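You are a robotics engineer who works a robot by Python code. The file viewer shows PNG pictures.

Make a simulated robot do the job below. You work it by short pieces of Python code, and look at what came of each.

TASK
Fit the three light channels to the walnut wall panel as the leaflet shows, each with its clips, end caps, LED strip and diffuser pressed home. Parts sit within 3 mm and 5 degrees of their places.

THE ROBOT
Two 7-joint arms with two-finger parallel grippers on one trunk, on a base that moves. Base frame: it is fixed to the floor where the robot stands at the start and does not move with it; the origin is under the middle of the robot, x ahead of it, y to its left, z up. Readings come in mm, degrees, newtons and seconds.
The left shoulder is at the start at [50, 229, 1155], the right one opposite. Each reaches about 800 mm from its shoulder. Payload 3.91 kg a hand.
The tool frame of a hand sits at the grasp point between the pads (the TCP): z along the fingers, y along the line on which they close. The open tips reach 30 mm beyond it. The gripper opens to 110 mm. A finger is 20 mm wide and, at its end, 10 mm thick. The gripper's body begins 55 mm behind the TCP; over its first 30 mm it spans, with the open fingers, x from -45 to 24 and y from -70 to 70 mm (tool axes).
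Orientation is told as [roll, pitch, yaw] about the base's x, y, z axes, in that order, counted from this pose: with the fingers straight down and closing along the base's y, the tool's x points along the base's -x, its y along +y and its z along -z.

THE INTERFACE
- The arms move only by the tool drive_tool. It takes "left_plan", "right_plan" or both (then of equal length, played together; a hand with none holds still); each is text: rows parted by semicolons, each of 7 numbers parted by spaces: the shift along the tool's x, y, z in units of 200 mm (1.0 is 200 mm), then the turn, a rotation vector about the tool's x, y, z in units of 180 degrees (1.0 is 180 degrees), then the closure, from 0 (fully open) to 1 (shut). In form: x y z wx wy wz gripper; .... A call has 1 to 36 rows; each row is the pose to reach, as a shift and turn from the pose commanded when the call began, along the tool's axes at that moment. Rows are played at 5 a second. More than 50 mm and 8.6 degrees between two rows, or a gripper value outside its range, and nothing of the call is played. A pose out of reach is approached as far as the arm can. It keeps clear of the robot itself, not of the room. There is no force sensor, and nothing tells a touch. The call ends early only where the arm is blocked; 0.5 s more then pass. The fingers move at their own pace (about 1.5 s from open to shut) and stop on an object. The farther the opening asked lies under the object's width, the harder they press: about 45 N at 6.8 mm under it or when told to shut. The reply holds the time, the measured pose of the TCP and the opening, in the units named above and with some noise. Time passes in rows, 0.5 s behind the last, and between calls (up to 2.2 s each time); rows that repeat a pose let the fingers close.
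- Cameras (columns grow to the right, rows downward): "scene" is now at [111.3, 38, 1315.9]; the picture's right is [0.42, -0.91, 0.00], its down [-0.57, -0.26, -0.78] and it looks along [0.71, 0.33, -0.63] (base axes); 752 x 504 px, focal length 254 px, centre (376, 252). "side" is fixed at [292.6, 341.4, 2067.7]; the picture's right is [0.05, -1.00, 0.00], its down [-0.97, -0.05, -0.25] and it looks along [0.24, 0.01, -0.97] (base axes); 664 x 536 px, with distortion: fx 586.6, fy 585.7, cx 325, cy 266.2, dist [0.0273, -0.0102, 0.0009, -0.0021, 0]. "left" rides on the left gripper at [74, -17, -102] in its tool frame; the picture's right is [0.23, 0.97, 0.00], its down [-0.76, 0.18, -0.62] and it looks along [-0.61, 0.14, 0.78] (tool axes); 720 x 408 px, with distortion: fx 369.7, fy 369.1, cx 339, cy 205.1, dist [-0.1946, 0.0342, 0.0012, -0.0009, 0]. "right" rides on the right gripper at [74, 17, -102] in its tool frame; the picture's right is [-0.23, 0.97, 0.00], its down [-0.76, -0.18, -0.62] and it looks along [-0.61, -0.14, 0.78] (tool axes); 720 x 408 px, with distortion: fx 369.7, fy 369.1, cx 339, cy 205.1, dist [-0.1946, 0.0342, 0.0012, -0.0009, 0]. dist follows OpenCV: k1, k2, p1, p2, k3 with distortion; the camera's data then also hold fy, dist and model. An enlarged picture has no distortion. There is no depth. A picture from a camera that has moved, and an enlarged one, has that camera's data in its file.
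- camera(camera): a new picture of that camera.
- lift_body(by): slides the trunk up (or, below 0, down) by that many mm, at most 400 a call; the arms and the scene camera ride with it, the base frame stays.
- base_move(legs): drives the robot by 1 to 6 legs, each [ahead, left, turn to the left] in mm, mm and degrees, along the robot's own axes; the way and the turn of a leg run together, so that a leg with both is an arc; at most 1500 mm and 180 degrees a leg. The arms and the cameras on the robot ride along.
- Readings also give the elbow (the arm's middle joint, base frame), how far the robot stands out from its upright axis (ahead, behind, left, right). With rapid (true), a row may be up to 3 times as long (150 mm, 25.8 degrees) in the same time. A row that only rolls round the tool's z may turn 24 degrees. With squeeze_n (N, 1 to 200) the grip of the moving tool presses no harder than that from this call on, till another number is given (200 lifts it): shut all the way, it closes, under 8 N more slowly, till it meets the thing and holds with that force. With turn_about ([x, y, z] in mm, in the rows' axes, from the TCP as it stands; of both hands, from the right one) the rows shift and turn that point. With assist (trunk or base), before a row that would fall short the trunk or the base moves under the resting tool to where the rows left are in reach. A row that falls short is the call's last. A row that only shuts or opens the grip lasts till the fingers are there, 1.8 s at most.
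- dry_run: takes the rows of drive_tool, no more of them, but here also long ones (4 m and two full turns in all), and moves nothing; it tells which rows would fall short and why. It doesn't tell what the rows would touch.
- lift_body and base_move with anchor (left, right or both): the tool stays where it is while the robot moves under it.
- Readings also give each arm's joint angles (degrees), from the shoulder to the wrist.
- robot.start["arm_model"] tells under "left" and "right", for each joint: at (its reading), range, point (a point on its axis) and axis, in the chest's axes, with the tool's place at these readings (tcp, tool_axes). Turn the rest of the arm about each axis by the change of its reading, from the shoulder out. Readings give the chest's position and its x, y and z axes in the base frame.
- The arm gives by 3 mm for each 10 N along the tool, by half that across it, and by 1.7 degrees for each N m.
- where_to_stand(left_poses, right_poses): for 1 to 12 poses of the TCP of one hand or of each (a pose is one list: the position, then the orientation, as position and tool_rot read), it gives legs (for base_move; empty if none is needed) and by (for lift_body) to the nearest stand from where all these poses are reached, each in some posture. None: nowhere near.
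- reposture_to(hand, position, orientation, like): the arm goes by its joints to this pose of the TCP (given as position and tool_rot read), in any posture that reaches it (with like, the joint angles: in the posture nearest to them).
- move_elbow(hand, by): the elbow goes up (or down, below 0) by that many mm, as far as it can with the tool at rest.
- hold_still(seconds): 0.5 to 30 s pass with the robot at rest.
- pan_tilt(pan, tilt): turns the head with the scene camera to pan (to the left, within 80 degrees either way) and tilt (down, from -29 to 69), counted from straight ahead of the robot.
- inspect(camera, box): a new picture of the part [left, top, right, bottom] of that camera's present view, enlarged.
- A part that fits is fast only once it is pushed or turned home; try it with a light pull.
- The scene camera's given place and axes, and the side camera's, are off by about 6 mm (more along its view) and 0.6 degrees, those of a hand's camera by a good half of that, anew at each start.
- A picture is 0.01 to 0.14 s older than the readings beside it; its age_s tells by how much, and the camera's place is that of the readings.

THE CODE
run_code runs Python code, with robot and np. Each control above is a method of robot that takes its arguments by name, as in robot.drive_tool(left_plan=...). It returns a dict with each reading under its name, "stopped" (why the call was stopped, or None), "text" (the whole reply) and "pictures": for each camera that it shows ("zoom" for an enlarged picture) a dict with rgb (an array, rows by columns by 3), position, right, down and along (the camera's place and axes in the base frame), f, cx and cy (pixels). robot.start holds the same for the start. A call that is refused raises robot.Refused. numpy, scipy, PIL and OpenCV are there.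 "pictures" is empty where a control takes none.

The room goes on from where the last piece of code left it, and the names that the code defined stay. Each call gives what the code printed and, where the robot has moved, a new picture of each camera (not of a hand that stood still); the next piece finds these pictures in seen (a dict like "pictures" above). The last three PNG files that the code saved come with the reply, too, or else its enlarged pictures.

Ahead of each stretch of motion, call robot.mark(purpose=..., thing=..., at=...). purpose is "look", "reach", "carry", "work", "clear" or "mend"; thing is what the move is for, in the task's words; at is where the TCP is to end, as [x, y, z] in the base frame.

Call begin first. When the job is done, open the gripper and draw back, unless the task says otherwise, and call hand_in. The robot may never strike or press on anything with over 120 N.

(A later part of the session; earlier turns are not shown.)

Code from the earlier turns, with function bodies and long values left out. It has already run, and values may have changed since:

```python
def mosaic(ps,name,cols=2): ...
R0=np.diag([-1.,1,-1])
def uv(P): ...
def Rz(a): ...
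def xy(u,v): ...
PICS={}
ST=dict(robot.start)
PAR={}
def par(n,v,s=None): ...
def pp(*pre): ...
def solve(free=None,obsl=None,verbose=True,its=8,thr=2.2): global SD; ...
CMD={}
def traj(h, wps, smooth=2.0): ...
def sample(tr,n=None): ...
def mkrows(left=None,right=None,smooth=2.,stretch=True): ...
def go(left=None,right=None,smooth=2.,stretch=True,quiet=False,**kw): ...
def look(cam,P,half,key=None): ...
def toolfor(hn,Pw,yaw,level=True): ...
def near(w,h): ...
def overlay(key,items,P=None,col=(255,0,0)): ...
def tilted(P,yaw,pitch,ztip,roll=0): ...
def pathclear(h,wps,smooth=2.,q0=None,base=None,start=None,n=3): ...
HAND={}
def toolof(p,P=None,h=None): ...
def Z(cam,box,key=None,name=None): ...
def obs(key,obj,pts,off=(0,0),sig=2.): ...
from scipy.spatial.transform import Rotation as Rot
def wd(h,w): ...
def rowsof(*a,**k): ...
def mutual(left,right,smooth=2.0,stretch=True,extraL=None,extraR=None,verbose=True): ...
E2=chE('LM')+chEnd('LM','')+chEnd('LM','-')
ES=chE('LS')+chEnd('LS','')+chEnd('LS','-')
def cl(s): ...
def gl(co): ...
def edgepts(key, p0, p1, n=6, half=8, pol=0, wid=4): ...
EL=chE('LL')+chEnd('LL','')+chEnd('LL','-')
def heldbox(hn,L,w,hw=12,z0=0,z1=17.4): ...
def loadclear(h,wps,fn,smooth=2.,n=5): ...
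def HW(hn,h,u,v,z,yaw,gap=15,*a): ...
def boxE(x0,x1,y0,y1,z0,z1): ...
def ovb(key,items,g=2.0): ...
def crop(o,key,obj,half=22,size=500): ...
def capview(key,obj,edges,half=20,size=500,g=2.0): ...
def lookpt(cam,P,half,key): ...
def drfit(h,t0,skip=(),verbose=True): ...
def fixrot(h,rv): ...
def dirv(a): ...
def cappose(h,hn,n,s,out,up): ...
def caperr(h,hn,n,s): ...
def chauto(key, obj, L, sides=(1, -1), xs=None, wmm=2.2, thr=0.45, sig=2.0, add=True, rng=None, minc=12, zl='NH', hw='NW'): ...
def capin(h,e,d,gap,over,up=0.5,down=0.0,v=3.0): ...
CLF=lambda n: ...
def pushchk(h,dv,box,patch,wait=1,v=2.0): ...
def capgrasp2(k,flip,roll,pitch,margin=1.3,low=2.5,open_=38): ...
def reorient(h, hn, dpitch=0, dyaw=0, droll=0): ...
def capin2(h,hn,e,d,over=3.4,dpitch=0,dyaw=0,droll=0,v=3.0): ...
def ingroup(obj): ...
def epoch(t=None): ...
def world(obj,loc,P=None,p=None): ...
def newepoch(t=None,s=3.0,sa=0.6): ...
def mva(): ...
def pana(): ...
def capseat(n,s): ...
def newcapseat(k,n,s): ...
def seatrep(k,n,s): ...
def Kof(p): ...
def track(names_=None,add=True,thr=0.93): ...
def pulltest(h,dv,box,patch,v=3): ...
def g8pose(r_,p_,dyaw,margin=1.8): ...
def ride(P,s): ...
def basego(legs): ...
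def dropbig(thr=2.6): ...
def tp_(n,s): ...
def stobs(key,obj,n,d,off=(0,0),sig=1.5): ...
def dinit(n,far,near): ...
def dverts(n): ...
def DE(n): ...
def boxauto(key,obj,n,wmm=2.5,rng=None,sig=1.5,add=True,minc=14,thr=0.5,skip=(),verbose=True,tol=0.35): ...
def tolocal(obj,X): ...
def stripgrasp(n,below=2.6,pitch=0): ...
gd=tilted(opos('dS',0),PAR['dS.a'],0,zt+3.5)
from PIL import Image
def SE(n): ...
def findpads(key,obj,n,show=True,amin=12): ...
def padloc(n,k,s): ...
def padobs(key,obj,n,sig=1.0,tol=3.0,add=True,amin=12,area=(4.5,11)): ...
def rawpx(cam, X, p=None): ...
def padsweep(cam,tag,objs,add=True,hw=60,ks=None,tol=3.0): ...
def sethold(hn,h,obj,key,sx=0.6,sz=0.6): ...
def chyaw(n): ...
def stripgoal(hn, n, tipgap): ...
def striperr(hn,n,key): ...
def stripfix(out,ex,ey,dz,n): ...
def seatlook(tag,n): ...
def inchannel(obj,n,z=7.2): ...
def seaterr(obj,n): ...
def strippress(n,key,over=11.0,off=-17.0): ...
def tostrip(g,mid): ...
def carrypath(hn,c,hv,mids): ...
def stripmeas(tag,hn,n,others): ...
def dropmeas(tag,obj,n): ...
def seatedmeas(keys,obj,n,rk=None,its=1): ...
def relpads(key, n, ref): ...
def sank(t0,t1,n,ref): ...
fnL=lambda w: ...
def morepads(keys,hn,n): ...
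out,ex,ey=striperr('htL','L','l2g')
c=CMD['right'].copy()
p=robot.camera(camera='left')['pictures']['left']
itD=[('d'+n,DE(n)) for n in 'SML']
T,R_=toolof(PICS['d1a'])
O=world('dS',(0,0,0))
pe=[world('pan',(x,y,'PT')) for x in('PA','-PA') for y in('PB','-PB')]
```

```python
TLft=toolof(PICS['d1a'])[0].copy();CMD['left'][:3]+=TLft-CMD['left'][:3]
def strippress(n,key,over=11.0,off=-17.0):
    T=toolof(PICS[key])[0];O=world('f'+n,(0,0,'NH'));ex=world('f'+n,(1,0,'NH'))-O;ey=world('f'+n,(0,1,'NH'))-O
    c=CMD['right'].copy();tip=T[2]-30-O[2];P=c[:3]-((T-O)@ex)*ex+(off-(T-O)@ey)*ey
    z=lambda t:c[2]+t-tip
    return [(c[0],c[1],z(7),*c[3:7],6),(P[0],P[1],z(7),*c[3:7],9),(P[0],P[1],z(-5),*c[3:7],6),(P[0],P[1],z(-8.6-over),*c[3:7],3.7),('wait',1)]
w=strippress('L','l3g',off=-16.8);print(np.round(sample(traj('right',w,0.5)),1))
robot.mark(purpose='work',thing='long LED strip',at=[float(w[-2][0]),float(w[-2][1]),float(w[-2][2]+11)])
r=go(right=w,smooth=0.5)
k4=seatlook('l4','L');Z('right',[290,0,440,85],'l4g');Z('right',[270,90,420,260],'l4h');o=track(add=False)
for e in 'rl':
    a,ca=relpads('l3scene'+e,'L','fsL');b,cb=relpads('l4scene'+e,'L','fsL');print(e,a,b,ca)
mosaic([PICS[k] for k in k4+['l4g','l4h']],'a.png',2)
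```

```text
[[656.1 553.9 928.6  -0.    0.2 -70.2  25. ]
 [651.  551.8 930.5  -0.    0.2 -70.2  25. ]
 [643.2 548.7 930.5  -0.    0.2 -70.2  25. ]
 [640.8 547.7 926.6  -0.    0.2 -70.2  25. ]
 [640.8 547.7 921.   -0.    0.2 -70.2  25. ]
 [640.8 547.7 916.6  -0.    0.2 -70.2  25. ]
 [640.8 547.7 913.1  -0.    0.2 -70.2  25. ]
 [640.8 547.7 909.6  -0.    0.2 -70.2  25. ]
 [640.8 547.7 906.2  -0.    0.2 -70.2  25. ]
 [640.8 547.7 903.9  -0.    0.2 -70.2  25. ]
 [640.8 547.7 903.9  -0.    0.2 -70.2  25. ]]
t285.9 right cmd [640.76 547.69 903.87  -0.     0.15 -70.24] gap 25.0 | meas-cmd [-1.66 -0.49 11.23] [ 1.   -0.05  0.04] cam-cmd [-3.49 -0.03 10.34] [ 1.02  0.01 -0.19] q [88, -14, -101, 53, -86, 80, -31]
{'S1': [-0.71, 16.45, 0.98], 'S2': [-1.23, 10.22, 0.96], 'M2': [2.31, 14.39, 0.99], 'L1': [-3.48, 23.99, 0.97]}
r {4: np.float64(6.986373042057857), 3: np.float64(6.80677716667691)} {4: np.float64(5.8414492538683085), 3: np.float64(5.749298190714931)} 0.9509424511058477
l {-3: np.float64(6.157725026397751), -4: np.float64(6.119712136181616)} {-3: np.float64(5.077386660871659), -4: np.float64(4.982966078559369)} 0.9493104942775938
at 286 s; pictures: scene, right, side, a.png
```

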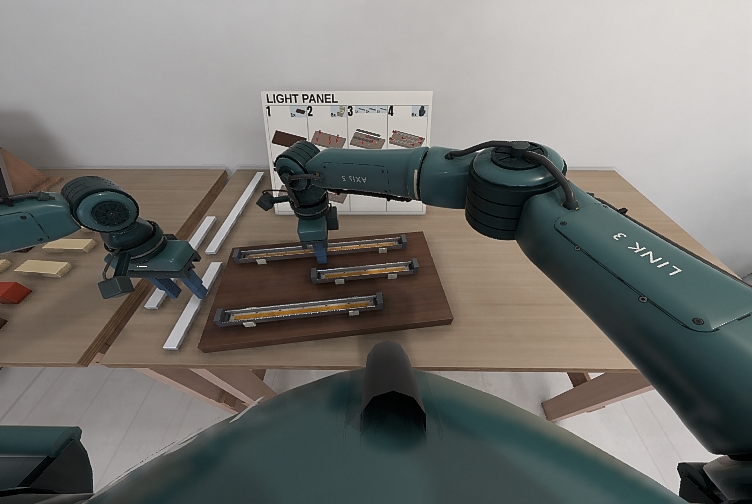

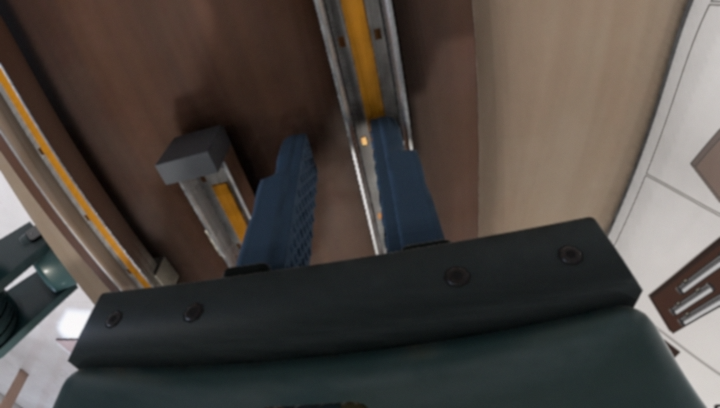

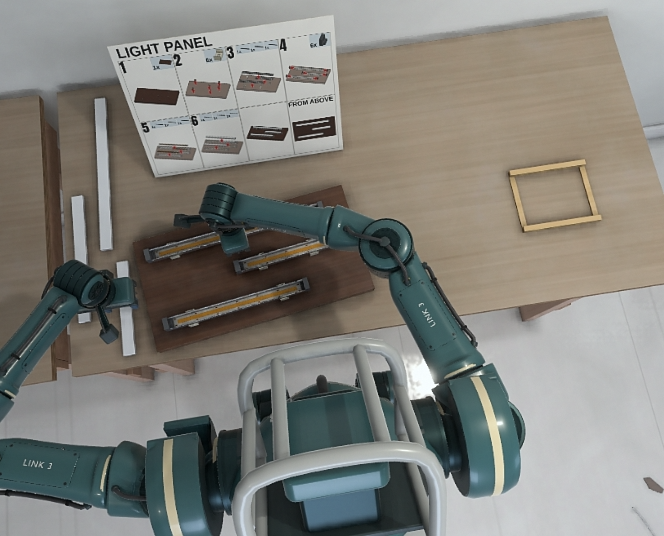

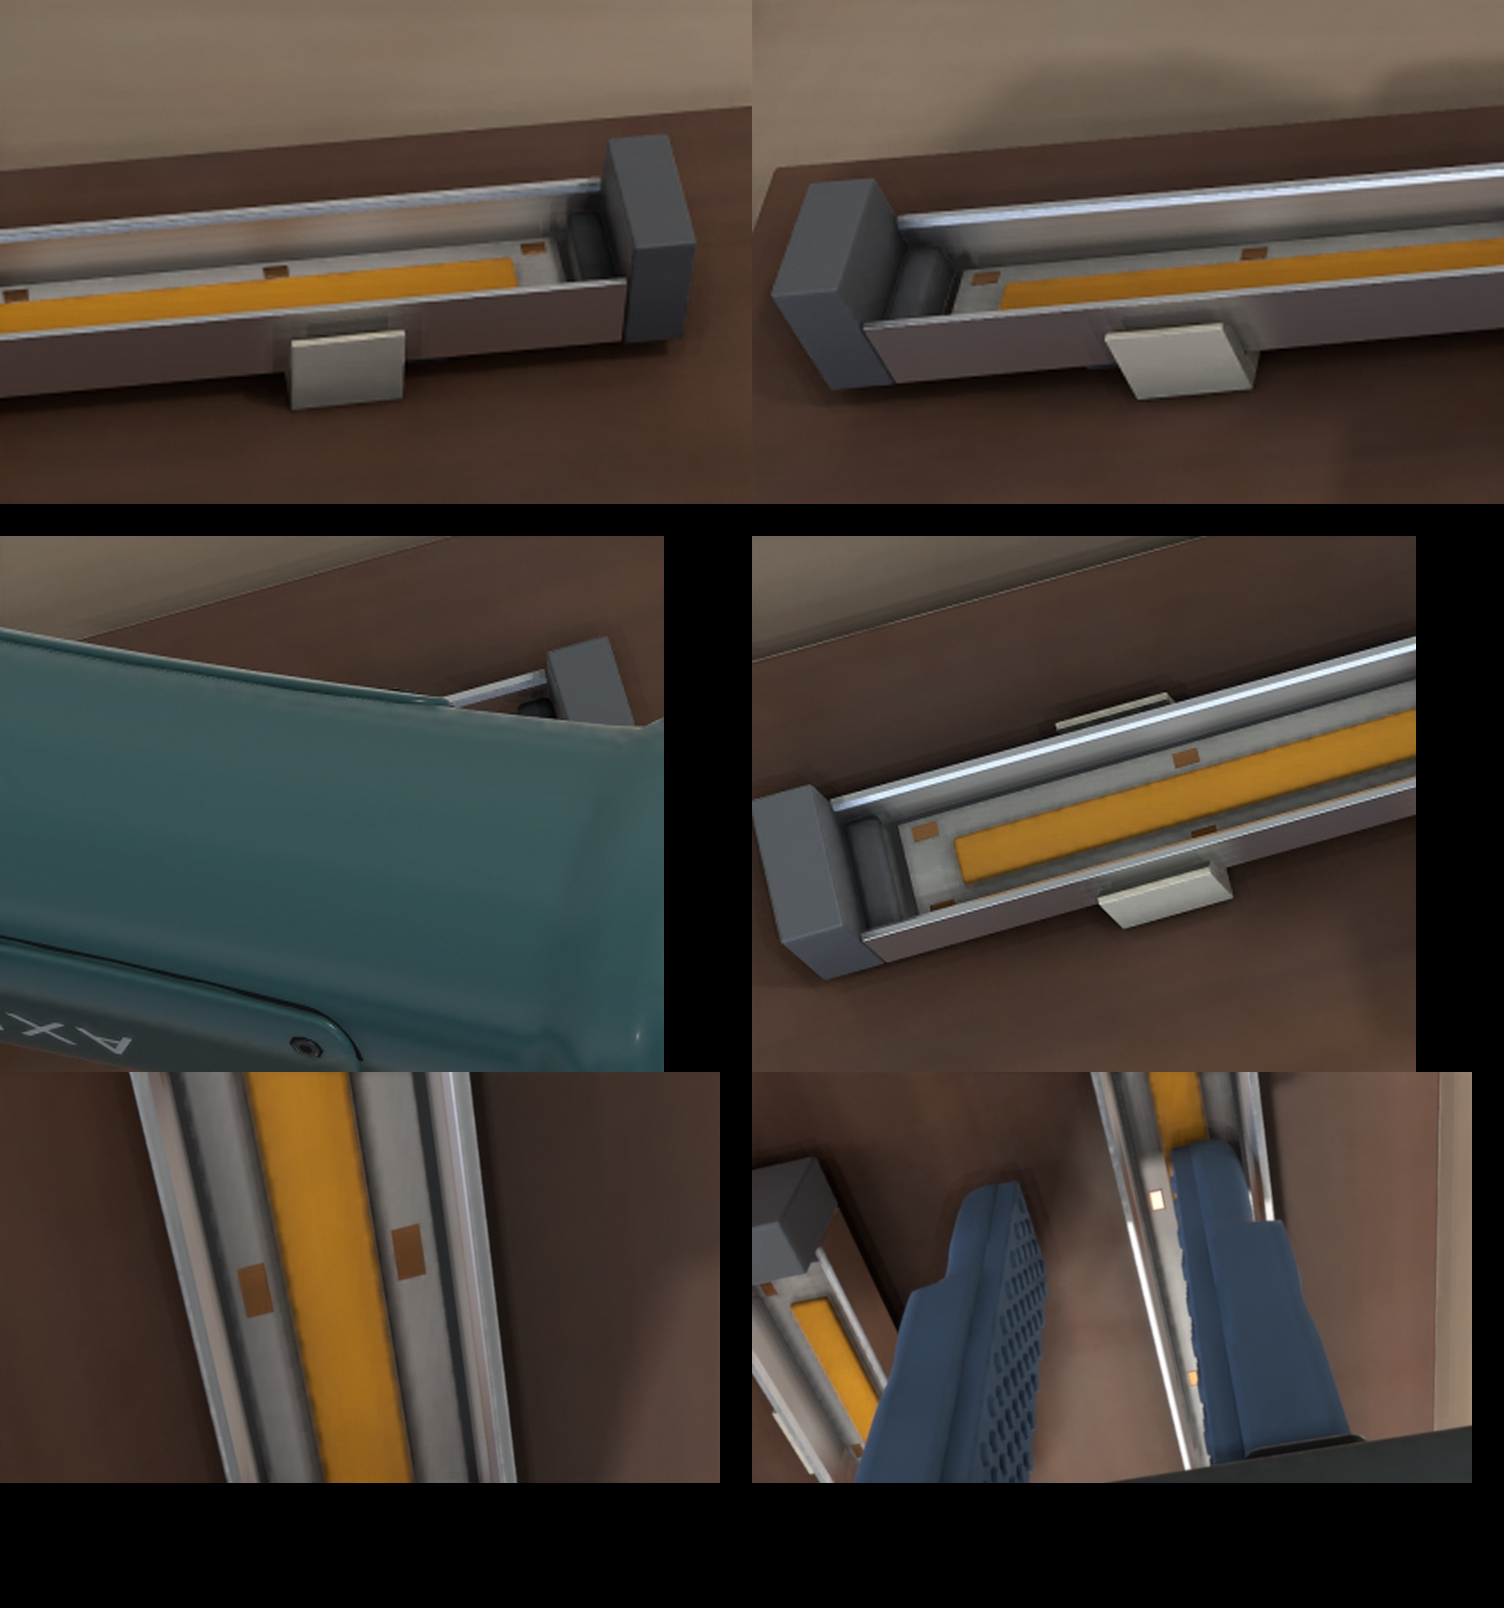

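```python
zt=PAR['zt'];c=CMD['right'].copy()
wR=[(c[0],c[1],c[2]+24,*c[3:6],25,12),(c[0]-2,c[1]-4,c[2]+58,*c[3:6],30,30),(*xy(165,170),zt+150,0,0,-74,70),(*xy(105,10),zt+165,0,0,-78,90)]
def dgrasp(n,tip=5.5,pitch=0,s=0):
    O=world('d'+n,(s,0,0));return tilted(O,PAR['d'+n+'.a'],pitch,O[2]+tip)
gd=dgrasp('S');cl_=CMD['left'].copy()
wL=[('wait',3),(gd[0],gd[1],gd[2]+14,*gd[3:6],36,8),(*gd,31,5)]
print(gd,cl_);pathclear('right',wR);pathclear('left',wL);mutual(wL,wR)
rr=mkrows(wL,wR,2.0,True);print(np.round(np.c_[rr['left'],rr['right']],0))
```

```text
[488.61 770.09 885.15   0.     0.    12.19] [488.76 769.18 913.22   0.     0.    12.21  42.  ]
rows 15 ikerr 0.0 q [102.  67. -96. 125. -83.  92. -32.] [((111.9, 0), ('body', 'table')), ((147.7, 0), ('cam', 'table')), ((151.0, 0), ('flange', 'table'))]
rows 10 ikerr 0.0 q [ 64.  77. -78. 111.  80. -80.  34.] [((90.5, 9), ('body', 'table')), ((126.0, 9), ('cam', 'table')), ((129.5, 9), ('flange', 'table'))]
mutual [112 112 115 124 145 173 208 245 284 324 364 405 445 458 458]
[[ 489.  769.  913.    0.    0.   12.   42.  641.  548.  907.   -0.    0.
   -70.   25.]
 [ 489.  769.  913.    0.    0.   12.   42.  641.  548.  914.   -0.    0.
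   -70.   25.]
 [ 489.  769.  913.    0.    0.   12.   42.  640.  547.  929.   -0.    0.
   -70.   26.]
 [ 489.  769.  913.    0.    0.   12.   42.  639.  541.  948.   -0.    0.
   -70.   29.]
 [ 489.  769.  913.    0.    0.   12.   42.  637.  516.  965.   -0.    0.
   -71.   34.]
 [ 489.  769.  912.    0.    0.   12.   41.  635.  476.  973.   -0.    0.
   -71.   41.]
 [ 489.  769.  909.    0.    0.   12.   40.  633.  433.  979.   -0.    0.
   -72.   49.]
 [ 489.  770.  905.    0.    0.   12.   38.  631.  391.  986.   -0.    0.
   -73.   56.]
 [ 489.  770.  900.    0.    0.   12.   36.  629.  348.  993.   -0.    0.
   -73.   63.]
 [ 489.  770.  896.    0.    0.   12.   35.  625.  306.  999.   -0.    0.
   -74.   70.]
 [ 489.  770.  893.    0.    0.   12.   34.  620.  263. 1004.   -0.    0.
   -75.   75.]
 [ 489.  770.  890.    0.    0.   12.   33.  614.  220. 1007.    0.    0.
   -76.   80.]
 [ 489.  770.  887.    0.    0.   12.   32.  607.  178. 1011.    0.    0.
   -77.   85.]
 [ 489.  770.  886.    0.    0.   12.   31.  603.  149. 1014.    0.    0.
   -78.   89.]
 [ 489.  770.  885.    0.    0.   12.   31.  601.  138. 1015.    0.    0.
   -78.   90.]]
at 286 s; pictures: none, as the robot has not moved
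```

```python
robot.mark(purpose='reach',thing='short diffuser',at=[float(x) for x in gd[:3]])
r=go(left=wL,right=wR)
k7=seatlook('l5','L');sank('l3','l5','L','fsL');o=track()
Z('left',[270,0,450,102],'d2a');Z('left',[260,100,440,202],'d2b');Z('left',[240,170,420,272],'d2c');Z('left',[470,100,630,260],'d2i')
mosaic([PICS[k] for k in k7]+[overlay(k,itD) for k in['d2b','d2i']],'a.png',2)
```

```text
t289.7 left cmd [488.61 770.09 885.15   0.     0.    12.19] gap 31.6 | meas-cmd [-0.61  0.21 -0.35] [ 0.1   0.3  -0.29] cam-cmd [-0.44  0.64 -1.31] [ 0.02  0.35 -0.11] q [100, 76, -119, 112, 85, -71, 36]
t289.7 right cmd [ 601.35  138.12 1014.65    0.      0.    -78.  ] gap 90.0 | meas-cmd [-0.35 -0.62 -1.25] [-0.2 -0.2  0. ] cam-cmd [-1.56  0.36 -5.67] [ 0.02 -0.07 -0.25] q [104, 68, -99, 126, -83, 90, -32]
Traceback (most recent call last):
  File "code241", line 3, in <module>
    k7=seatlook('l5','L');sank('l3','l5','L','fsL');o=track()
                          ~~~~^^^^^^^^^^^^^^^^^^^^^
  File "code231", line 20, in sank
    a,ca=relpads(t0+cam+e,n,ref);b,cb=relpads(t1+cam+e,n,ref);D.append((np.mean([b[k]-a[k] for k in a if k in b]),ca))
         ~~~~~~~^^^^^^^^^^^^^^^^
  File "code231", line 5, in relpads
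    with contextlib.redirect_stdout(io.StringIO()): Q=chauto(key,'f'+n,'L'+n,sides=(-1,),wmm=1.2,xs=s*np.arange(L-60,L-3,3.),add=False)[-1]
                                                      ~~~~~~~~~~~~~~~~~~~~~~~~~~~~~~~~~~~~~~~~~~~~~~~~~~~~~~~~~~~~~~~~~~~~~~~~~~~~~~~~~^^^^
KeyError: -1
at 290 s; pictures: scene, right, left, side, 1413_zoom.png, 1415_zoom.png, 1417_zoom.png
```

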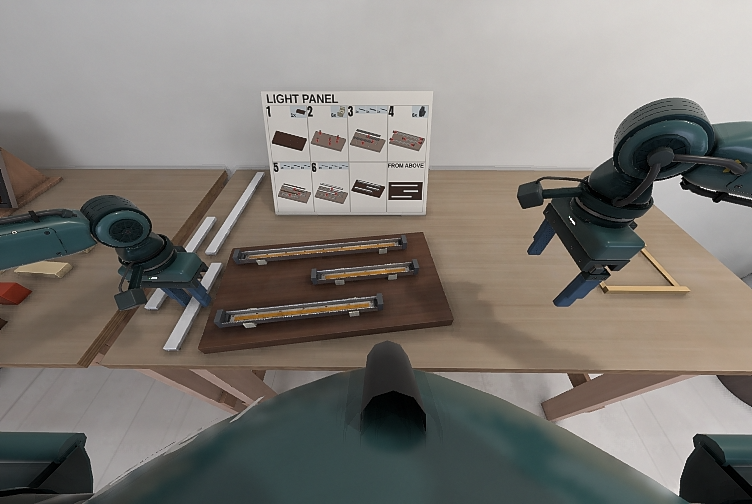

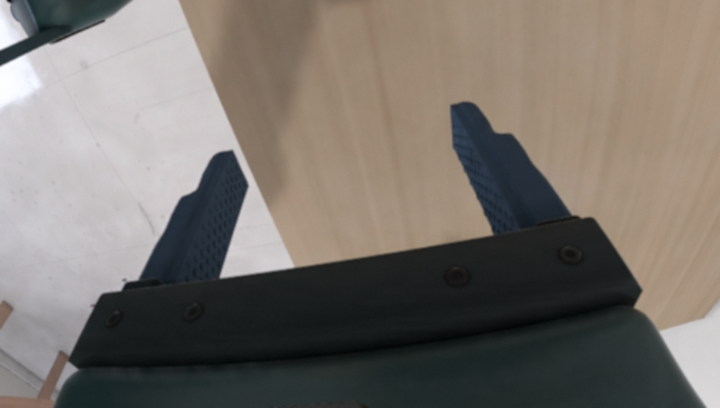

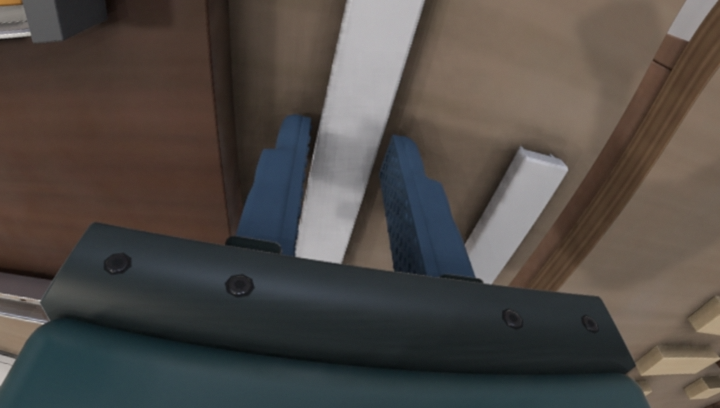

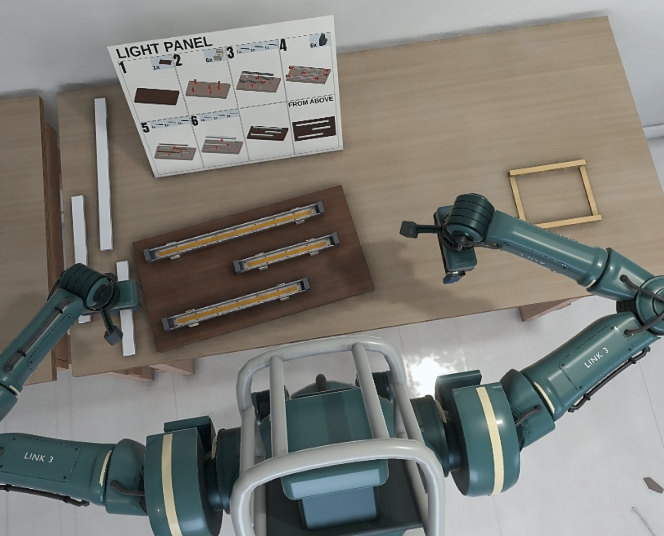

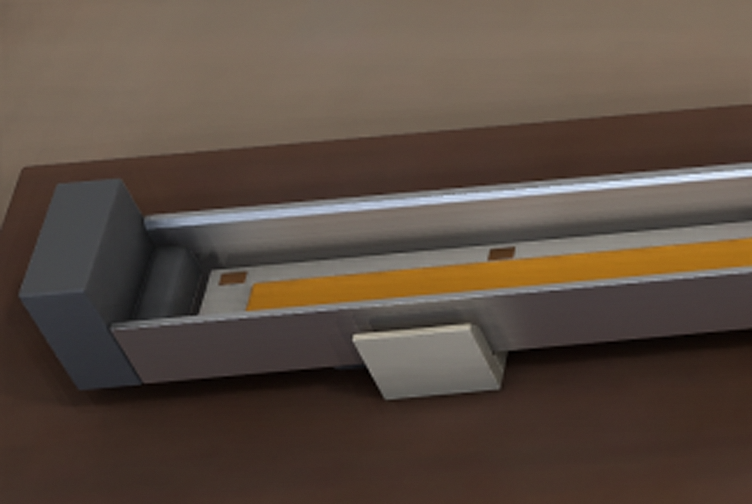

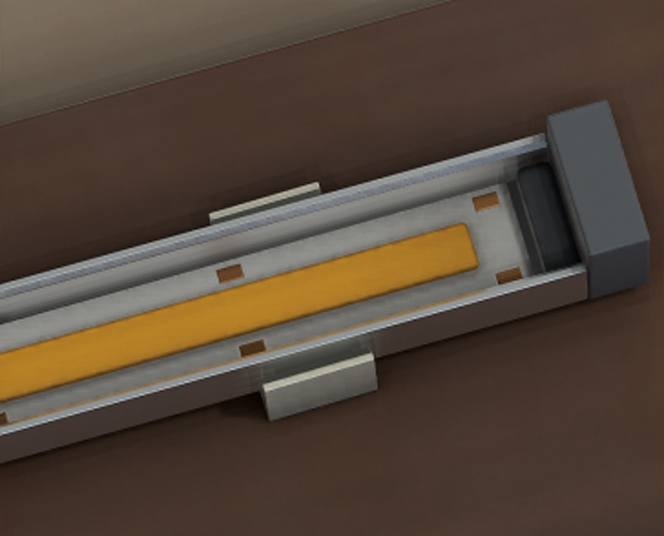

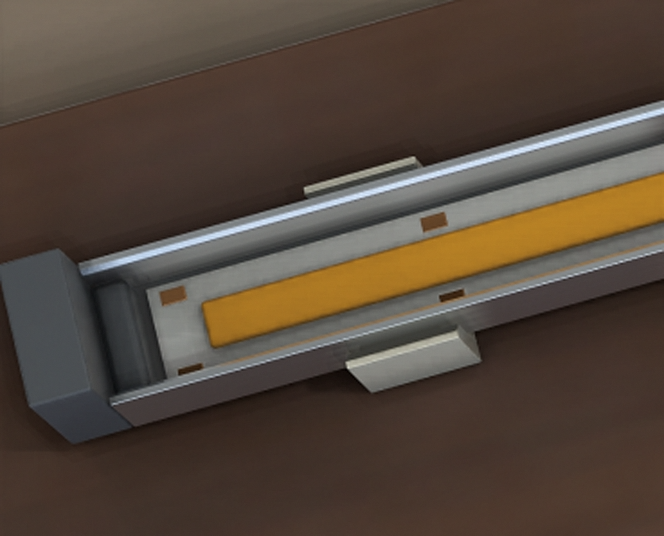

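```python
for e in ('scener','scenel','sidel'):
    a,ca=relpads('l3'+e,'L','fsL');b,cb=relpads('l5'+e,'L','fsL');print(e,np.round([(b[k]-a[k])/ca for k in a if k in b],2))
seatlook('m6','M');seatlook('h6','S');sank('m3','m6','M','fsM');sank('h3','h6','S','fsS');o=track()
Z('left',[270,0,450,102],'d2a');Z('left',[260,100,440,202],'d2b');Z('left',[240,170,420,272],'d2c');Z('left',[470,100,630,260],'d2i')
boxauto('d2a','dS','S',wmm=2.5);boxauto('d2i','dM','M',wmm=2.5,rng=lambda x,y:y<260)
boxauto('d2b','dS','S',wmm=1.5)
mosaic([overlay(k,itD) for k in['d2a','d2b','d2c','d2i']],'a.png',2)
```

```text
scener [-1.12 -1.14]
scenel [-1.05 -1.17]
sidel [-0.95 -1.05]
M r [[-0.89, 0.6], [-0.41, 0.23]] dz -1.27 dy -0.12 | dz if no slide: -1.48 -1.82
M l [[-0.91, 0.6], [-0.44, 0.23]] dz -1.26 dy -0.16 | dz if no slide: -1.52 -1.94
S r [[-1.13, 0.78], [-0.61, 0.29]] dz -1.07 dy -0.30 | dz if no slide: -1.45 -2.09
S l [[-1.26, 0.78], [-0.61, 0.29]] dz -1.31 dy -0.23 | dz if no slide: -1.61 -2.11
{'S1': [-1.1, 15.9, 0.99], 'S2': [-1.34, 10.14, 0.95], 'M2': [1.99, 13.89, 0.98], 'L1': [-3.66, 23.79, 0.99]}
d2a dS side+H 11/11 [0.3 0.3 0.3]; side-B 12/12 [-0.3 -0.3 -0.3]
d2i dM side+H 5/5 [0.2 0.2 0.2]; side-B 8/8 [-0.3 -0.2 -0.3]; end-B 5/5 [-1.  -0.2]
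d2b dS side+H 15/15 [0.3 0.3 0.2]; side-B 16/16 [-0.4 -0.3 -0.3]
at 290 s; pictures: a.png
```

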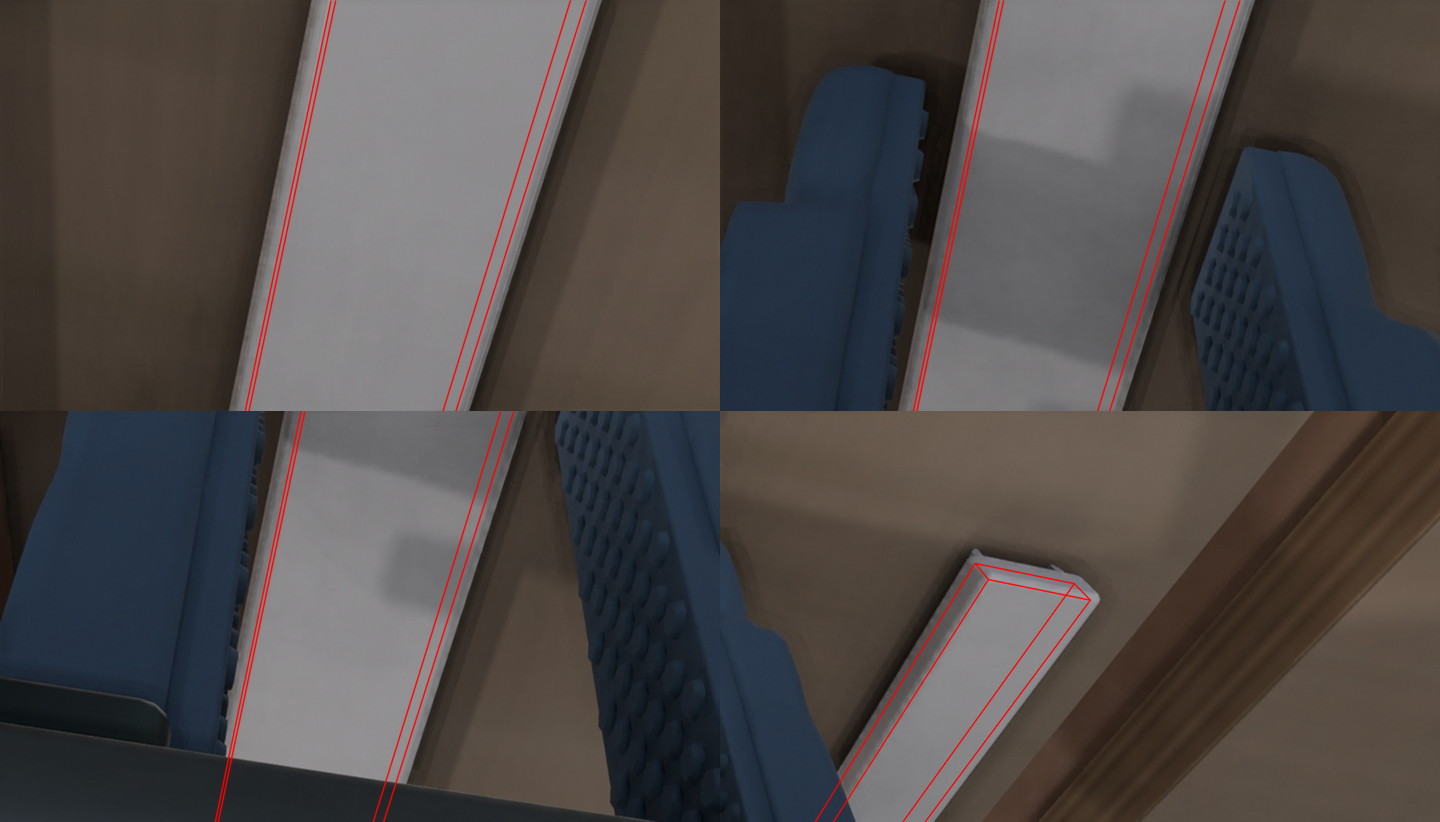

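```python
solve(verbose=False);T,R_=toolof(PICS['d2a']);O=world('dS',(0,0,0));print(T-CMD['left'][:3],'offset',(T-O)[:2]@np.array([dirv(12.2)[:2],dirv(102.2)[:2]]).T,'tips',T[2]-30-O[2])
def mkhold(hn,h,obj,key,sx=0.7):
    T,R=toolof(PICS[key]);U=R@R0.T;Rh=U.T@Rz(PAR[obj+'.a']);e=Rot.from_matrix(Rh).as_euler('zxy',degrees=True);d=U.T@(world(obj,(0,0,0))-T);HAND[hn]=h
    par(hn+'.x',d[0],sx);par(hn+'.y',0,0.5);par(hn+'.z',d[2],0.7);par(hn+'.a',90*np.round(e[0]/90),0.6);par(hn+'.r',0,0.8);par(hn+'.p',e[2],0.6);print(hn,d,e)
mkhold('hdS','left','dS','d2a')
GD=16
def diffgoal(hn,n,up):
    # tool pose with the held diffuser's origin 'up' mm over its seat
    Pc=world('f'+n,(0,0,'NH'))+[0,0,up-3.5];return near(toolfor(hn,Pc,chyaw(n),True),'left')[:6]
hv=np.array(diffgoal('hdS','S',13.5));c=CMD['left'].copy();c[6]=GD;print(hv)
wS=[(c[0],c[1],c[2]+30,*c[3:6],GD,15),HW('hdS','left',130,645,zt+66,8,GD),HW('hdS','left',160,480,zt+82,-35,GD),(hv[0],hv[1],hv[2]+16,*hv[3:6],GD),(*hv,GD,8)]
old=CMD['left'].copy();CMD['left']=c
fnd=lambda w:heldbox('hdS',99.5,w,12,0,12.3)
rows=loadclear('left',wS,fnd);m_=mutual(wS,None,extraL=fnd)
CMD['left']=old
print(np.round(rows,0));print([round(float(fnd(w)[:,2].min()-zt)) for w in rows])
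```

```text
[-0.1   0.59 -0.38] offset [0.05 0.63] tips 5.1239681204522185
hdS [  0.14  -0.69 -35.12] [ 0.29 -0.11 -0.3 ]
[614.58 443.14 937.34   0.     0.3  -70.4 ]
rows 17 ikerr 0.0 q [ 90.  20. -97.  96.  89. -83.  -6.] [((94.2, 0), ('body', 'table')), ((129.6, 0), ('cam', 'table')), ((133.2, 0), ('flange', 'table')), ((183.6, 6), ('load', 'board')), ((184.8, 6), ('load', 'strut'))]
mutual [458 458 458 458 443 411 381 352 323 291 254 217 181 156 148 148 148]
[[489. 770. 889.   0.   0.  12.  16.]
 [489. 770. 899.   0.   0.  12.  16.]
 [490. 768. 919.  -0.   0.  11.  16.]
 [496. 757. 941.  -0.   0.   7.  16.]
 [506. 734. 954.  -0.   0.  -0.  16.]
 [518. 706. 957.   0.   0.  -8.  16.]
 [529. 677. 960.   0.   0. -16.  16.]
 [541. 649. 963.   0.   0. -24.  16.]
 [553. 619. 965.   0.   0. -32.  16.]
 [565. 586. 965.   0.   0. -40.  16.]
 [578. 550. 962.   0.   0. -48.  16.]
 [591. 513. 959.   0.   0. -56.  16.]
 [603. 476. 956.   0.   0. -63.  16.]
 [612. 451. 951.   0.   0. -69.  16.]
 [615. 443. 945.   0.   0. -70.  16.]
 [615. 443. 939.   0.   0. -70.  16.]
 [615. 443. 937.   0.   0. -70.  16.]]
[4, 14, 34, 56, 69, 72, 75, 78, 80, 80, 77, 74, 71, 67, 60, 55, 53]
at 290 s; pictures: none, as the robot has not moved
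```

```python
CMD['left'][:3]+=T-CMD['left'][:3];gd=dgrasp('S',5.5);par('hdS.z',-35.5,0.7);par('hdS.x',0,0.7)
r=go(left=[(*gd,GD),('wait',1)],smooth=0.5)
assert 20<ST['left_finger_gap']<25
hv=np.array(diffgoal('hdS','S',15.5));c=CMD['left'].copy()
wS=[(c[0],c[1],c[2]+30,*c[3:6],GD,15),HW('hdS','left',130,645,zt+66,8,GD),HW('hdS','left',160,480,zt+82,-35,GD),(hv[0],hv[1],hv[2]+15,*hv[3:6],GD),(*hv,GD,8)]
robot.mark(purpose='carry',thing='short diffuser',at=[float(x) for x in hv[:3]])
r=go(left=wS)
def difflook(tag,n,zc=10):
    L=PAR['L'+n];keys=[]
    for cam,hf in (('scene',40),('side',42)):
        for s,t_ in ((1,'r'),(-1,'l')):
            k=f'{tag}{cam}{t_}';look(cam,world('f'+n,(s*(L-30),0,17.4+zc)),hf,k);keys.append(k)
    Z('left',[270,0,450,102],tag+'a');Z('left',[260,100,440,202],tag+'b');return keys+[tag+'a',tag+'b']
keys=difflook('p1','S');itA=[('hdS',DE('S')),('fS',ES)]
mosaic([overlay(k,itA) for k in keys],'a.png',2)
```

```text
t290.7 left cmd [488.59 770.06 885.15   0.     0.    12.19] gap 22.4 | meas-cmd [-0.59  0.34 -0.35] [ 0.1   0.3  -0.29] cam-cmd [-0.41  0.68 -1.4 ] [ 0.03  0.35 -0.1 ] q [100, 76, -119, 112, 85, -71, 36]
t294.5 left cmd [614.63 443.01 939.71   0.     0.3  -70.4 ] gap 22.4 | meas-cmd [-0.23  0.19 -1.11] [-0.6  0.  -0.1] cam-cmd [ 0.19  1.3  -2.2 ] [-0.47 -0.02  0.21] q [98, 18, -107, 96, 96, -76, -7]
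at 295 s; pictures: scene, left, side, a.png
```

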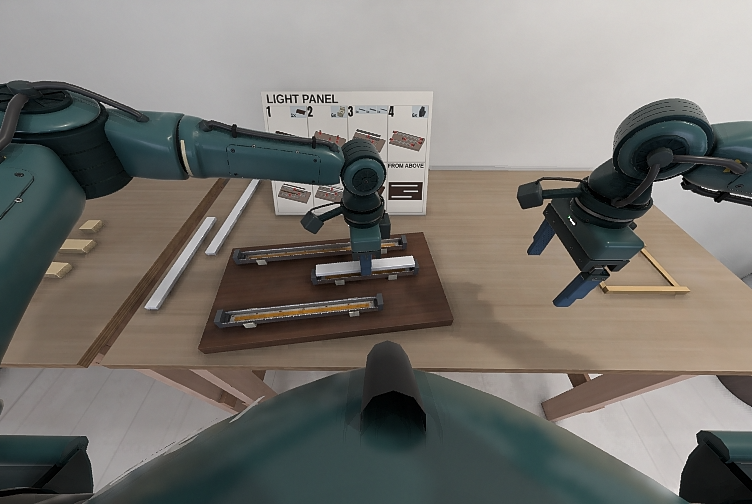

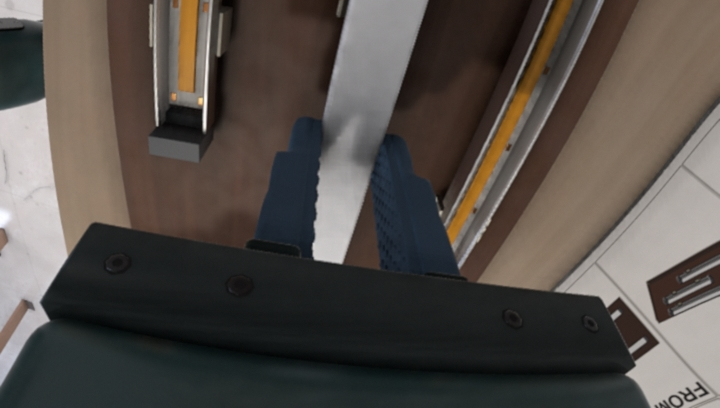

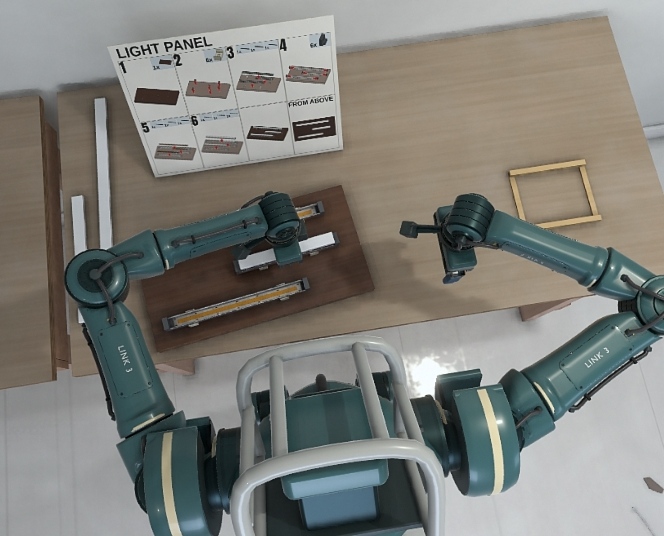

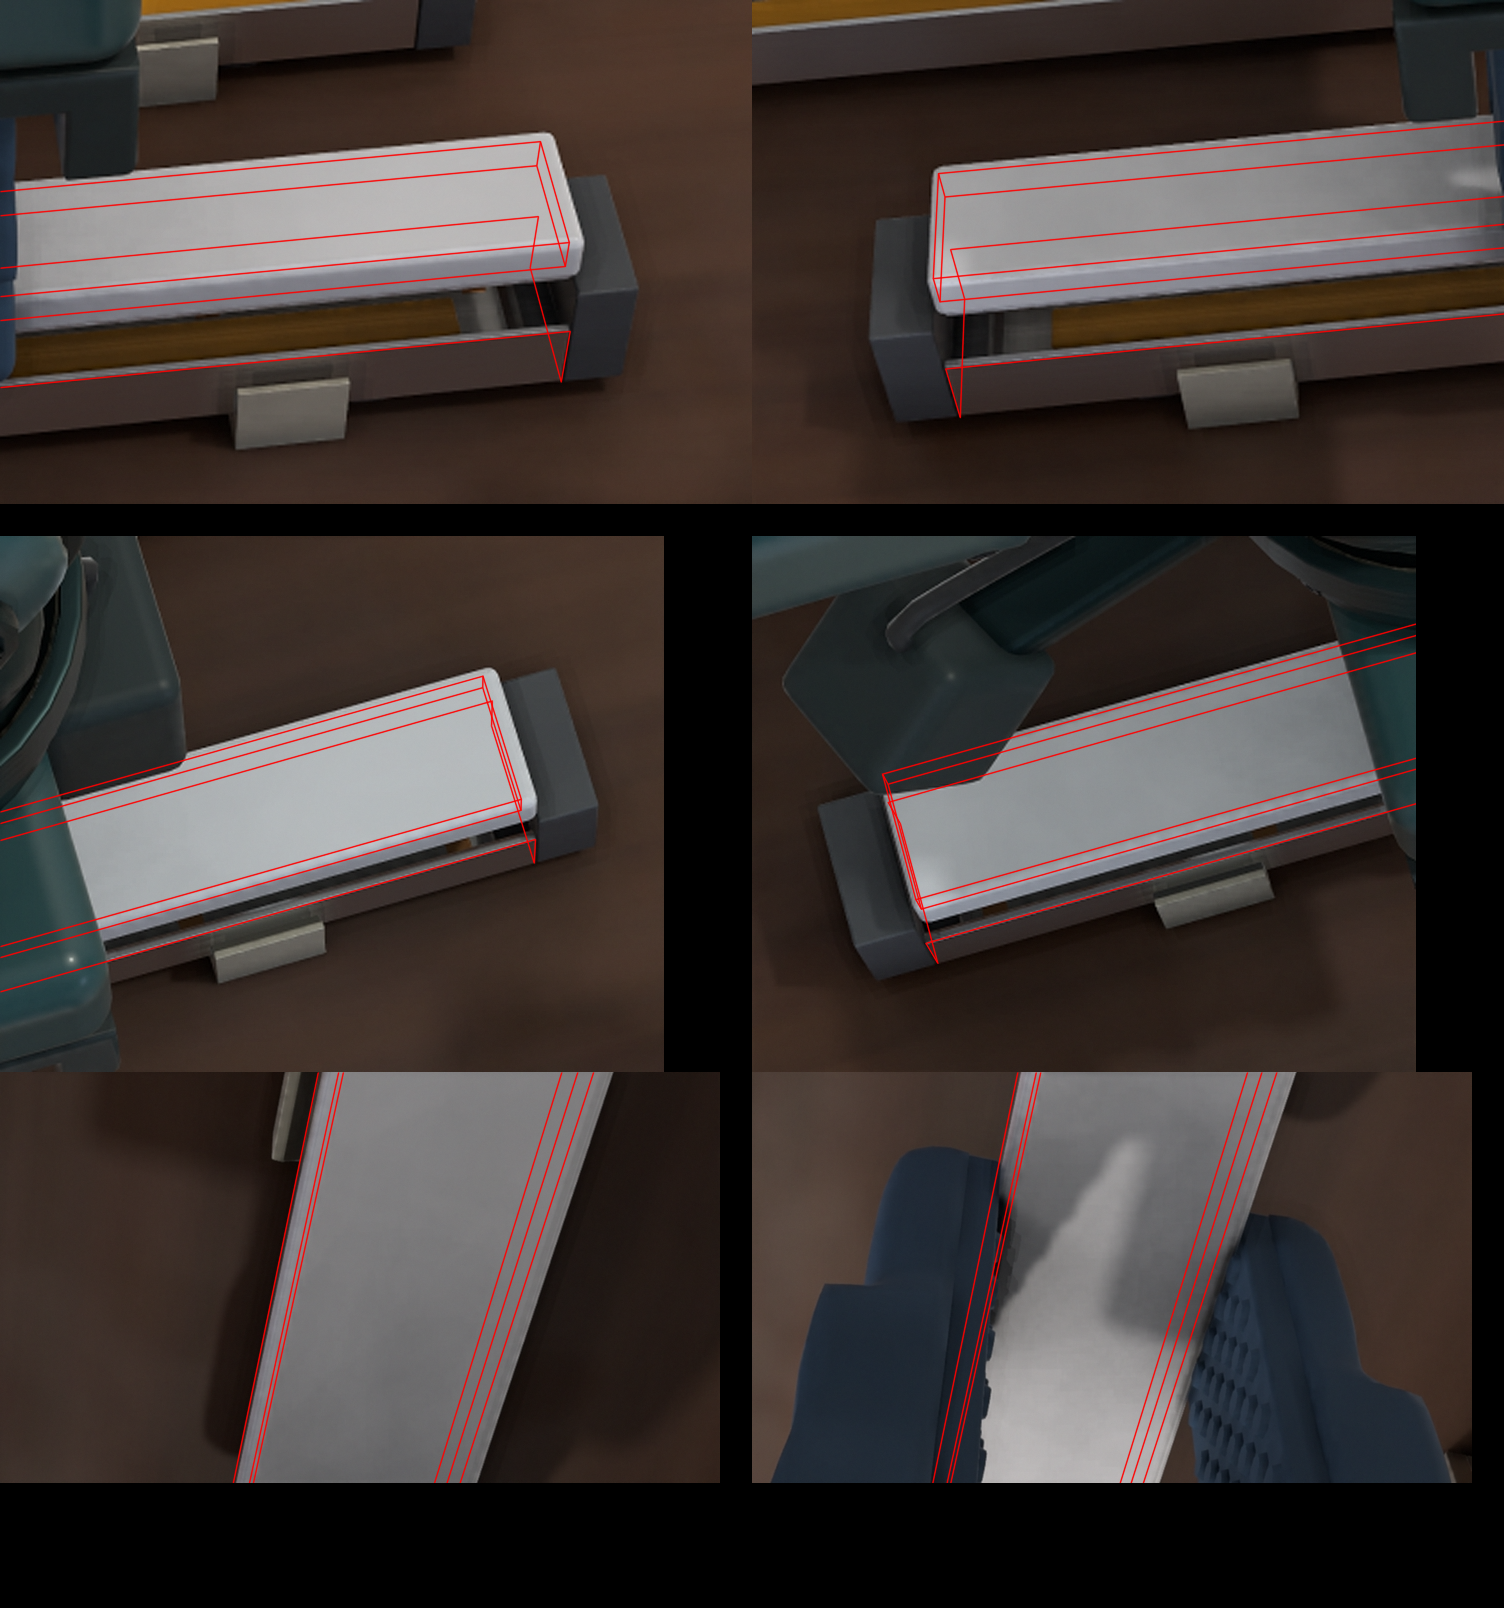

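```python
boxauto('p1scener','hdS','S',wmm=1.5,rng=lambda x,y:x>160);boxauto('p1scenel','hdS','S',wmm=1.5,rng=lambda x,y:x<620)
boxauto('p1sider','hdS','S',wmm=1.2,rng=lambda x,y:x>200);boxauto('p1sidel','hdS','S',wmm=1.2,rng=lambda x,y:x<570 and (x>280 or y>280))
boxauto('p1a','hdS','S',wmm=1.0)
for k,s in (('p1scener',1),('p1scenel',-1),('p1sider',1),('p1sidel',-1)): chauto(k,'fS','LS',sides=(-1,),wmm=1.0,xs=s*np.arange(35,97,6.))
obs('p1scener','fS',[(('LS','-NW','NH'),(570,330))],(0,0),1.5);obs('p1scenel','fS',[(('-LS','-NW','NH'),(946-752,367))],(0,0),1.5)
Z('left',[130,0,250,170],'p1c');Z('left',[430,0,620,260],'p1d')
chauto('p1c','fM','LM',wmm=1.8);chauto('p1d','fL','LL',wmm=1.8);padobs('p1c','fzM','M')
solve(verbose=False)
def differr(hn,n,key):
    p=PICS[key];O=world('f'+n,(0,0,'NH'))-[0,0,3.5];ex=world('f'+n,(1,0,0))-world('f'+n,(0,0,0));ey=world('f'+n,(0,1,0))-world('f'+n,(0,0,0));L=PAR['L'+n]-0.5;out=[]
    sg=np.sign((world(hn,(1,0,0),None,p)-world(hn,(0,0,0),None,p))@ex)
    for x in (-L,0,L):
        d=world(hn,(sg*x,0,4),None,p)-O-[0,0,4];out.append((d@ex-x,d@ey,d[2]))
    out=np.array(out);r_=world(hn,(0,sg,0),None,p)-world(hn,(0,0,0),None,p)
    print('left end/centre/right end: axial',np.round(out[:,0],2),'lateral',np.round(out[:,1],2),'over seat',np.round(out[:,2],2),'roll %.2f'%np.degrees(np.arcsin(r_[2])))
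    return out,ex,ey
out,ex,ey=differr('hdS','S','p1a');pp('hdS');print(toolof(PICS['p1a'])[0]-CMD['left'][:3])
mosaic([overlay(k,itA+[('fM',E2),('fL',EL)]) for k in keys[:4]+['p1c','p1d']],'a.png',2)
```

```text
p1scener hdS end+H 5/5 [-0.7 -0.7]; side+H 20/20 [-0.1  0.   0.2]; side-B 21/21 [-0.3 -0.4 -0.5]
p1scenel hdS side+H 23/23 [0.2 0.2 0.3]; side-B 22/22 [-0.6 -0.6 -0.7]; end-H 5/5 [0.6 0.6]
p1sider hdS end+H 5/5 [-0.8 -0.8]; side+H 15/15 [0.3 0.4 0.4]; side-B 17/17 [-0.3 -0.3 -0.3]
p1sidel hdS side+H 16/16 [0.6 0.7 0.7]; side-B 21/21 [-0.6 -0.7 -0.7]; end-H 4/4 [0.6 0.6]
p1a hdS side+H 12/12 [-0.1 -0.1 -0. ]; side-B 12/12 [-0. -0.  0.]
p1scener fS -1 n 11 / 11 dev mm [0.27 0.18 0.18 0.19]
p1scenel fS -1 n 11 / 11 dev mm [0.39 0.28 0.28 0.28]
p1sider fS -1 n 11 / 11 dev mm [ 0.06 -0.02  0.07 -0.02]
p1sidel fS -1 n 11 / 11 dev mm [-0.02 -0.18 -0.1  -0.1 ]
p1c fM 1 n 10 / 10 dev mm [-0.64 -0.54 -0.44 -0.44]
p1c fM -1 n 6 / 9 dev mm [0.4  0.42 0.37 0.38]
p1d fL 1 n 23 / 26 dev mm [-0.76 -0.72 -0.51 -0.52]
p1d fL -1 n 21 / 21 dev mm [0.63 0.62 0.39 0.23]
p1c fzM k2- (-0.18 0.58); k2+ (-0.22 0.66)
left end/centre/right end: axial [0.48 0.48 0.48] lateral [-0.98 -0.88 -0.78] over seat [14.25 14.22 14.18] roll 0.23
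hdS.x=0.58(0.26); hdS.y=0.18(0.16); hdS.z=-35.46(0.40); hdS.a=0.10(0.13); hdS.r=0.82(0.61); hdS.p=-0.28(0.23)
[-0.67 -0.13 -1.28]
at 295 s; pictures: a.png
```

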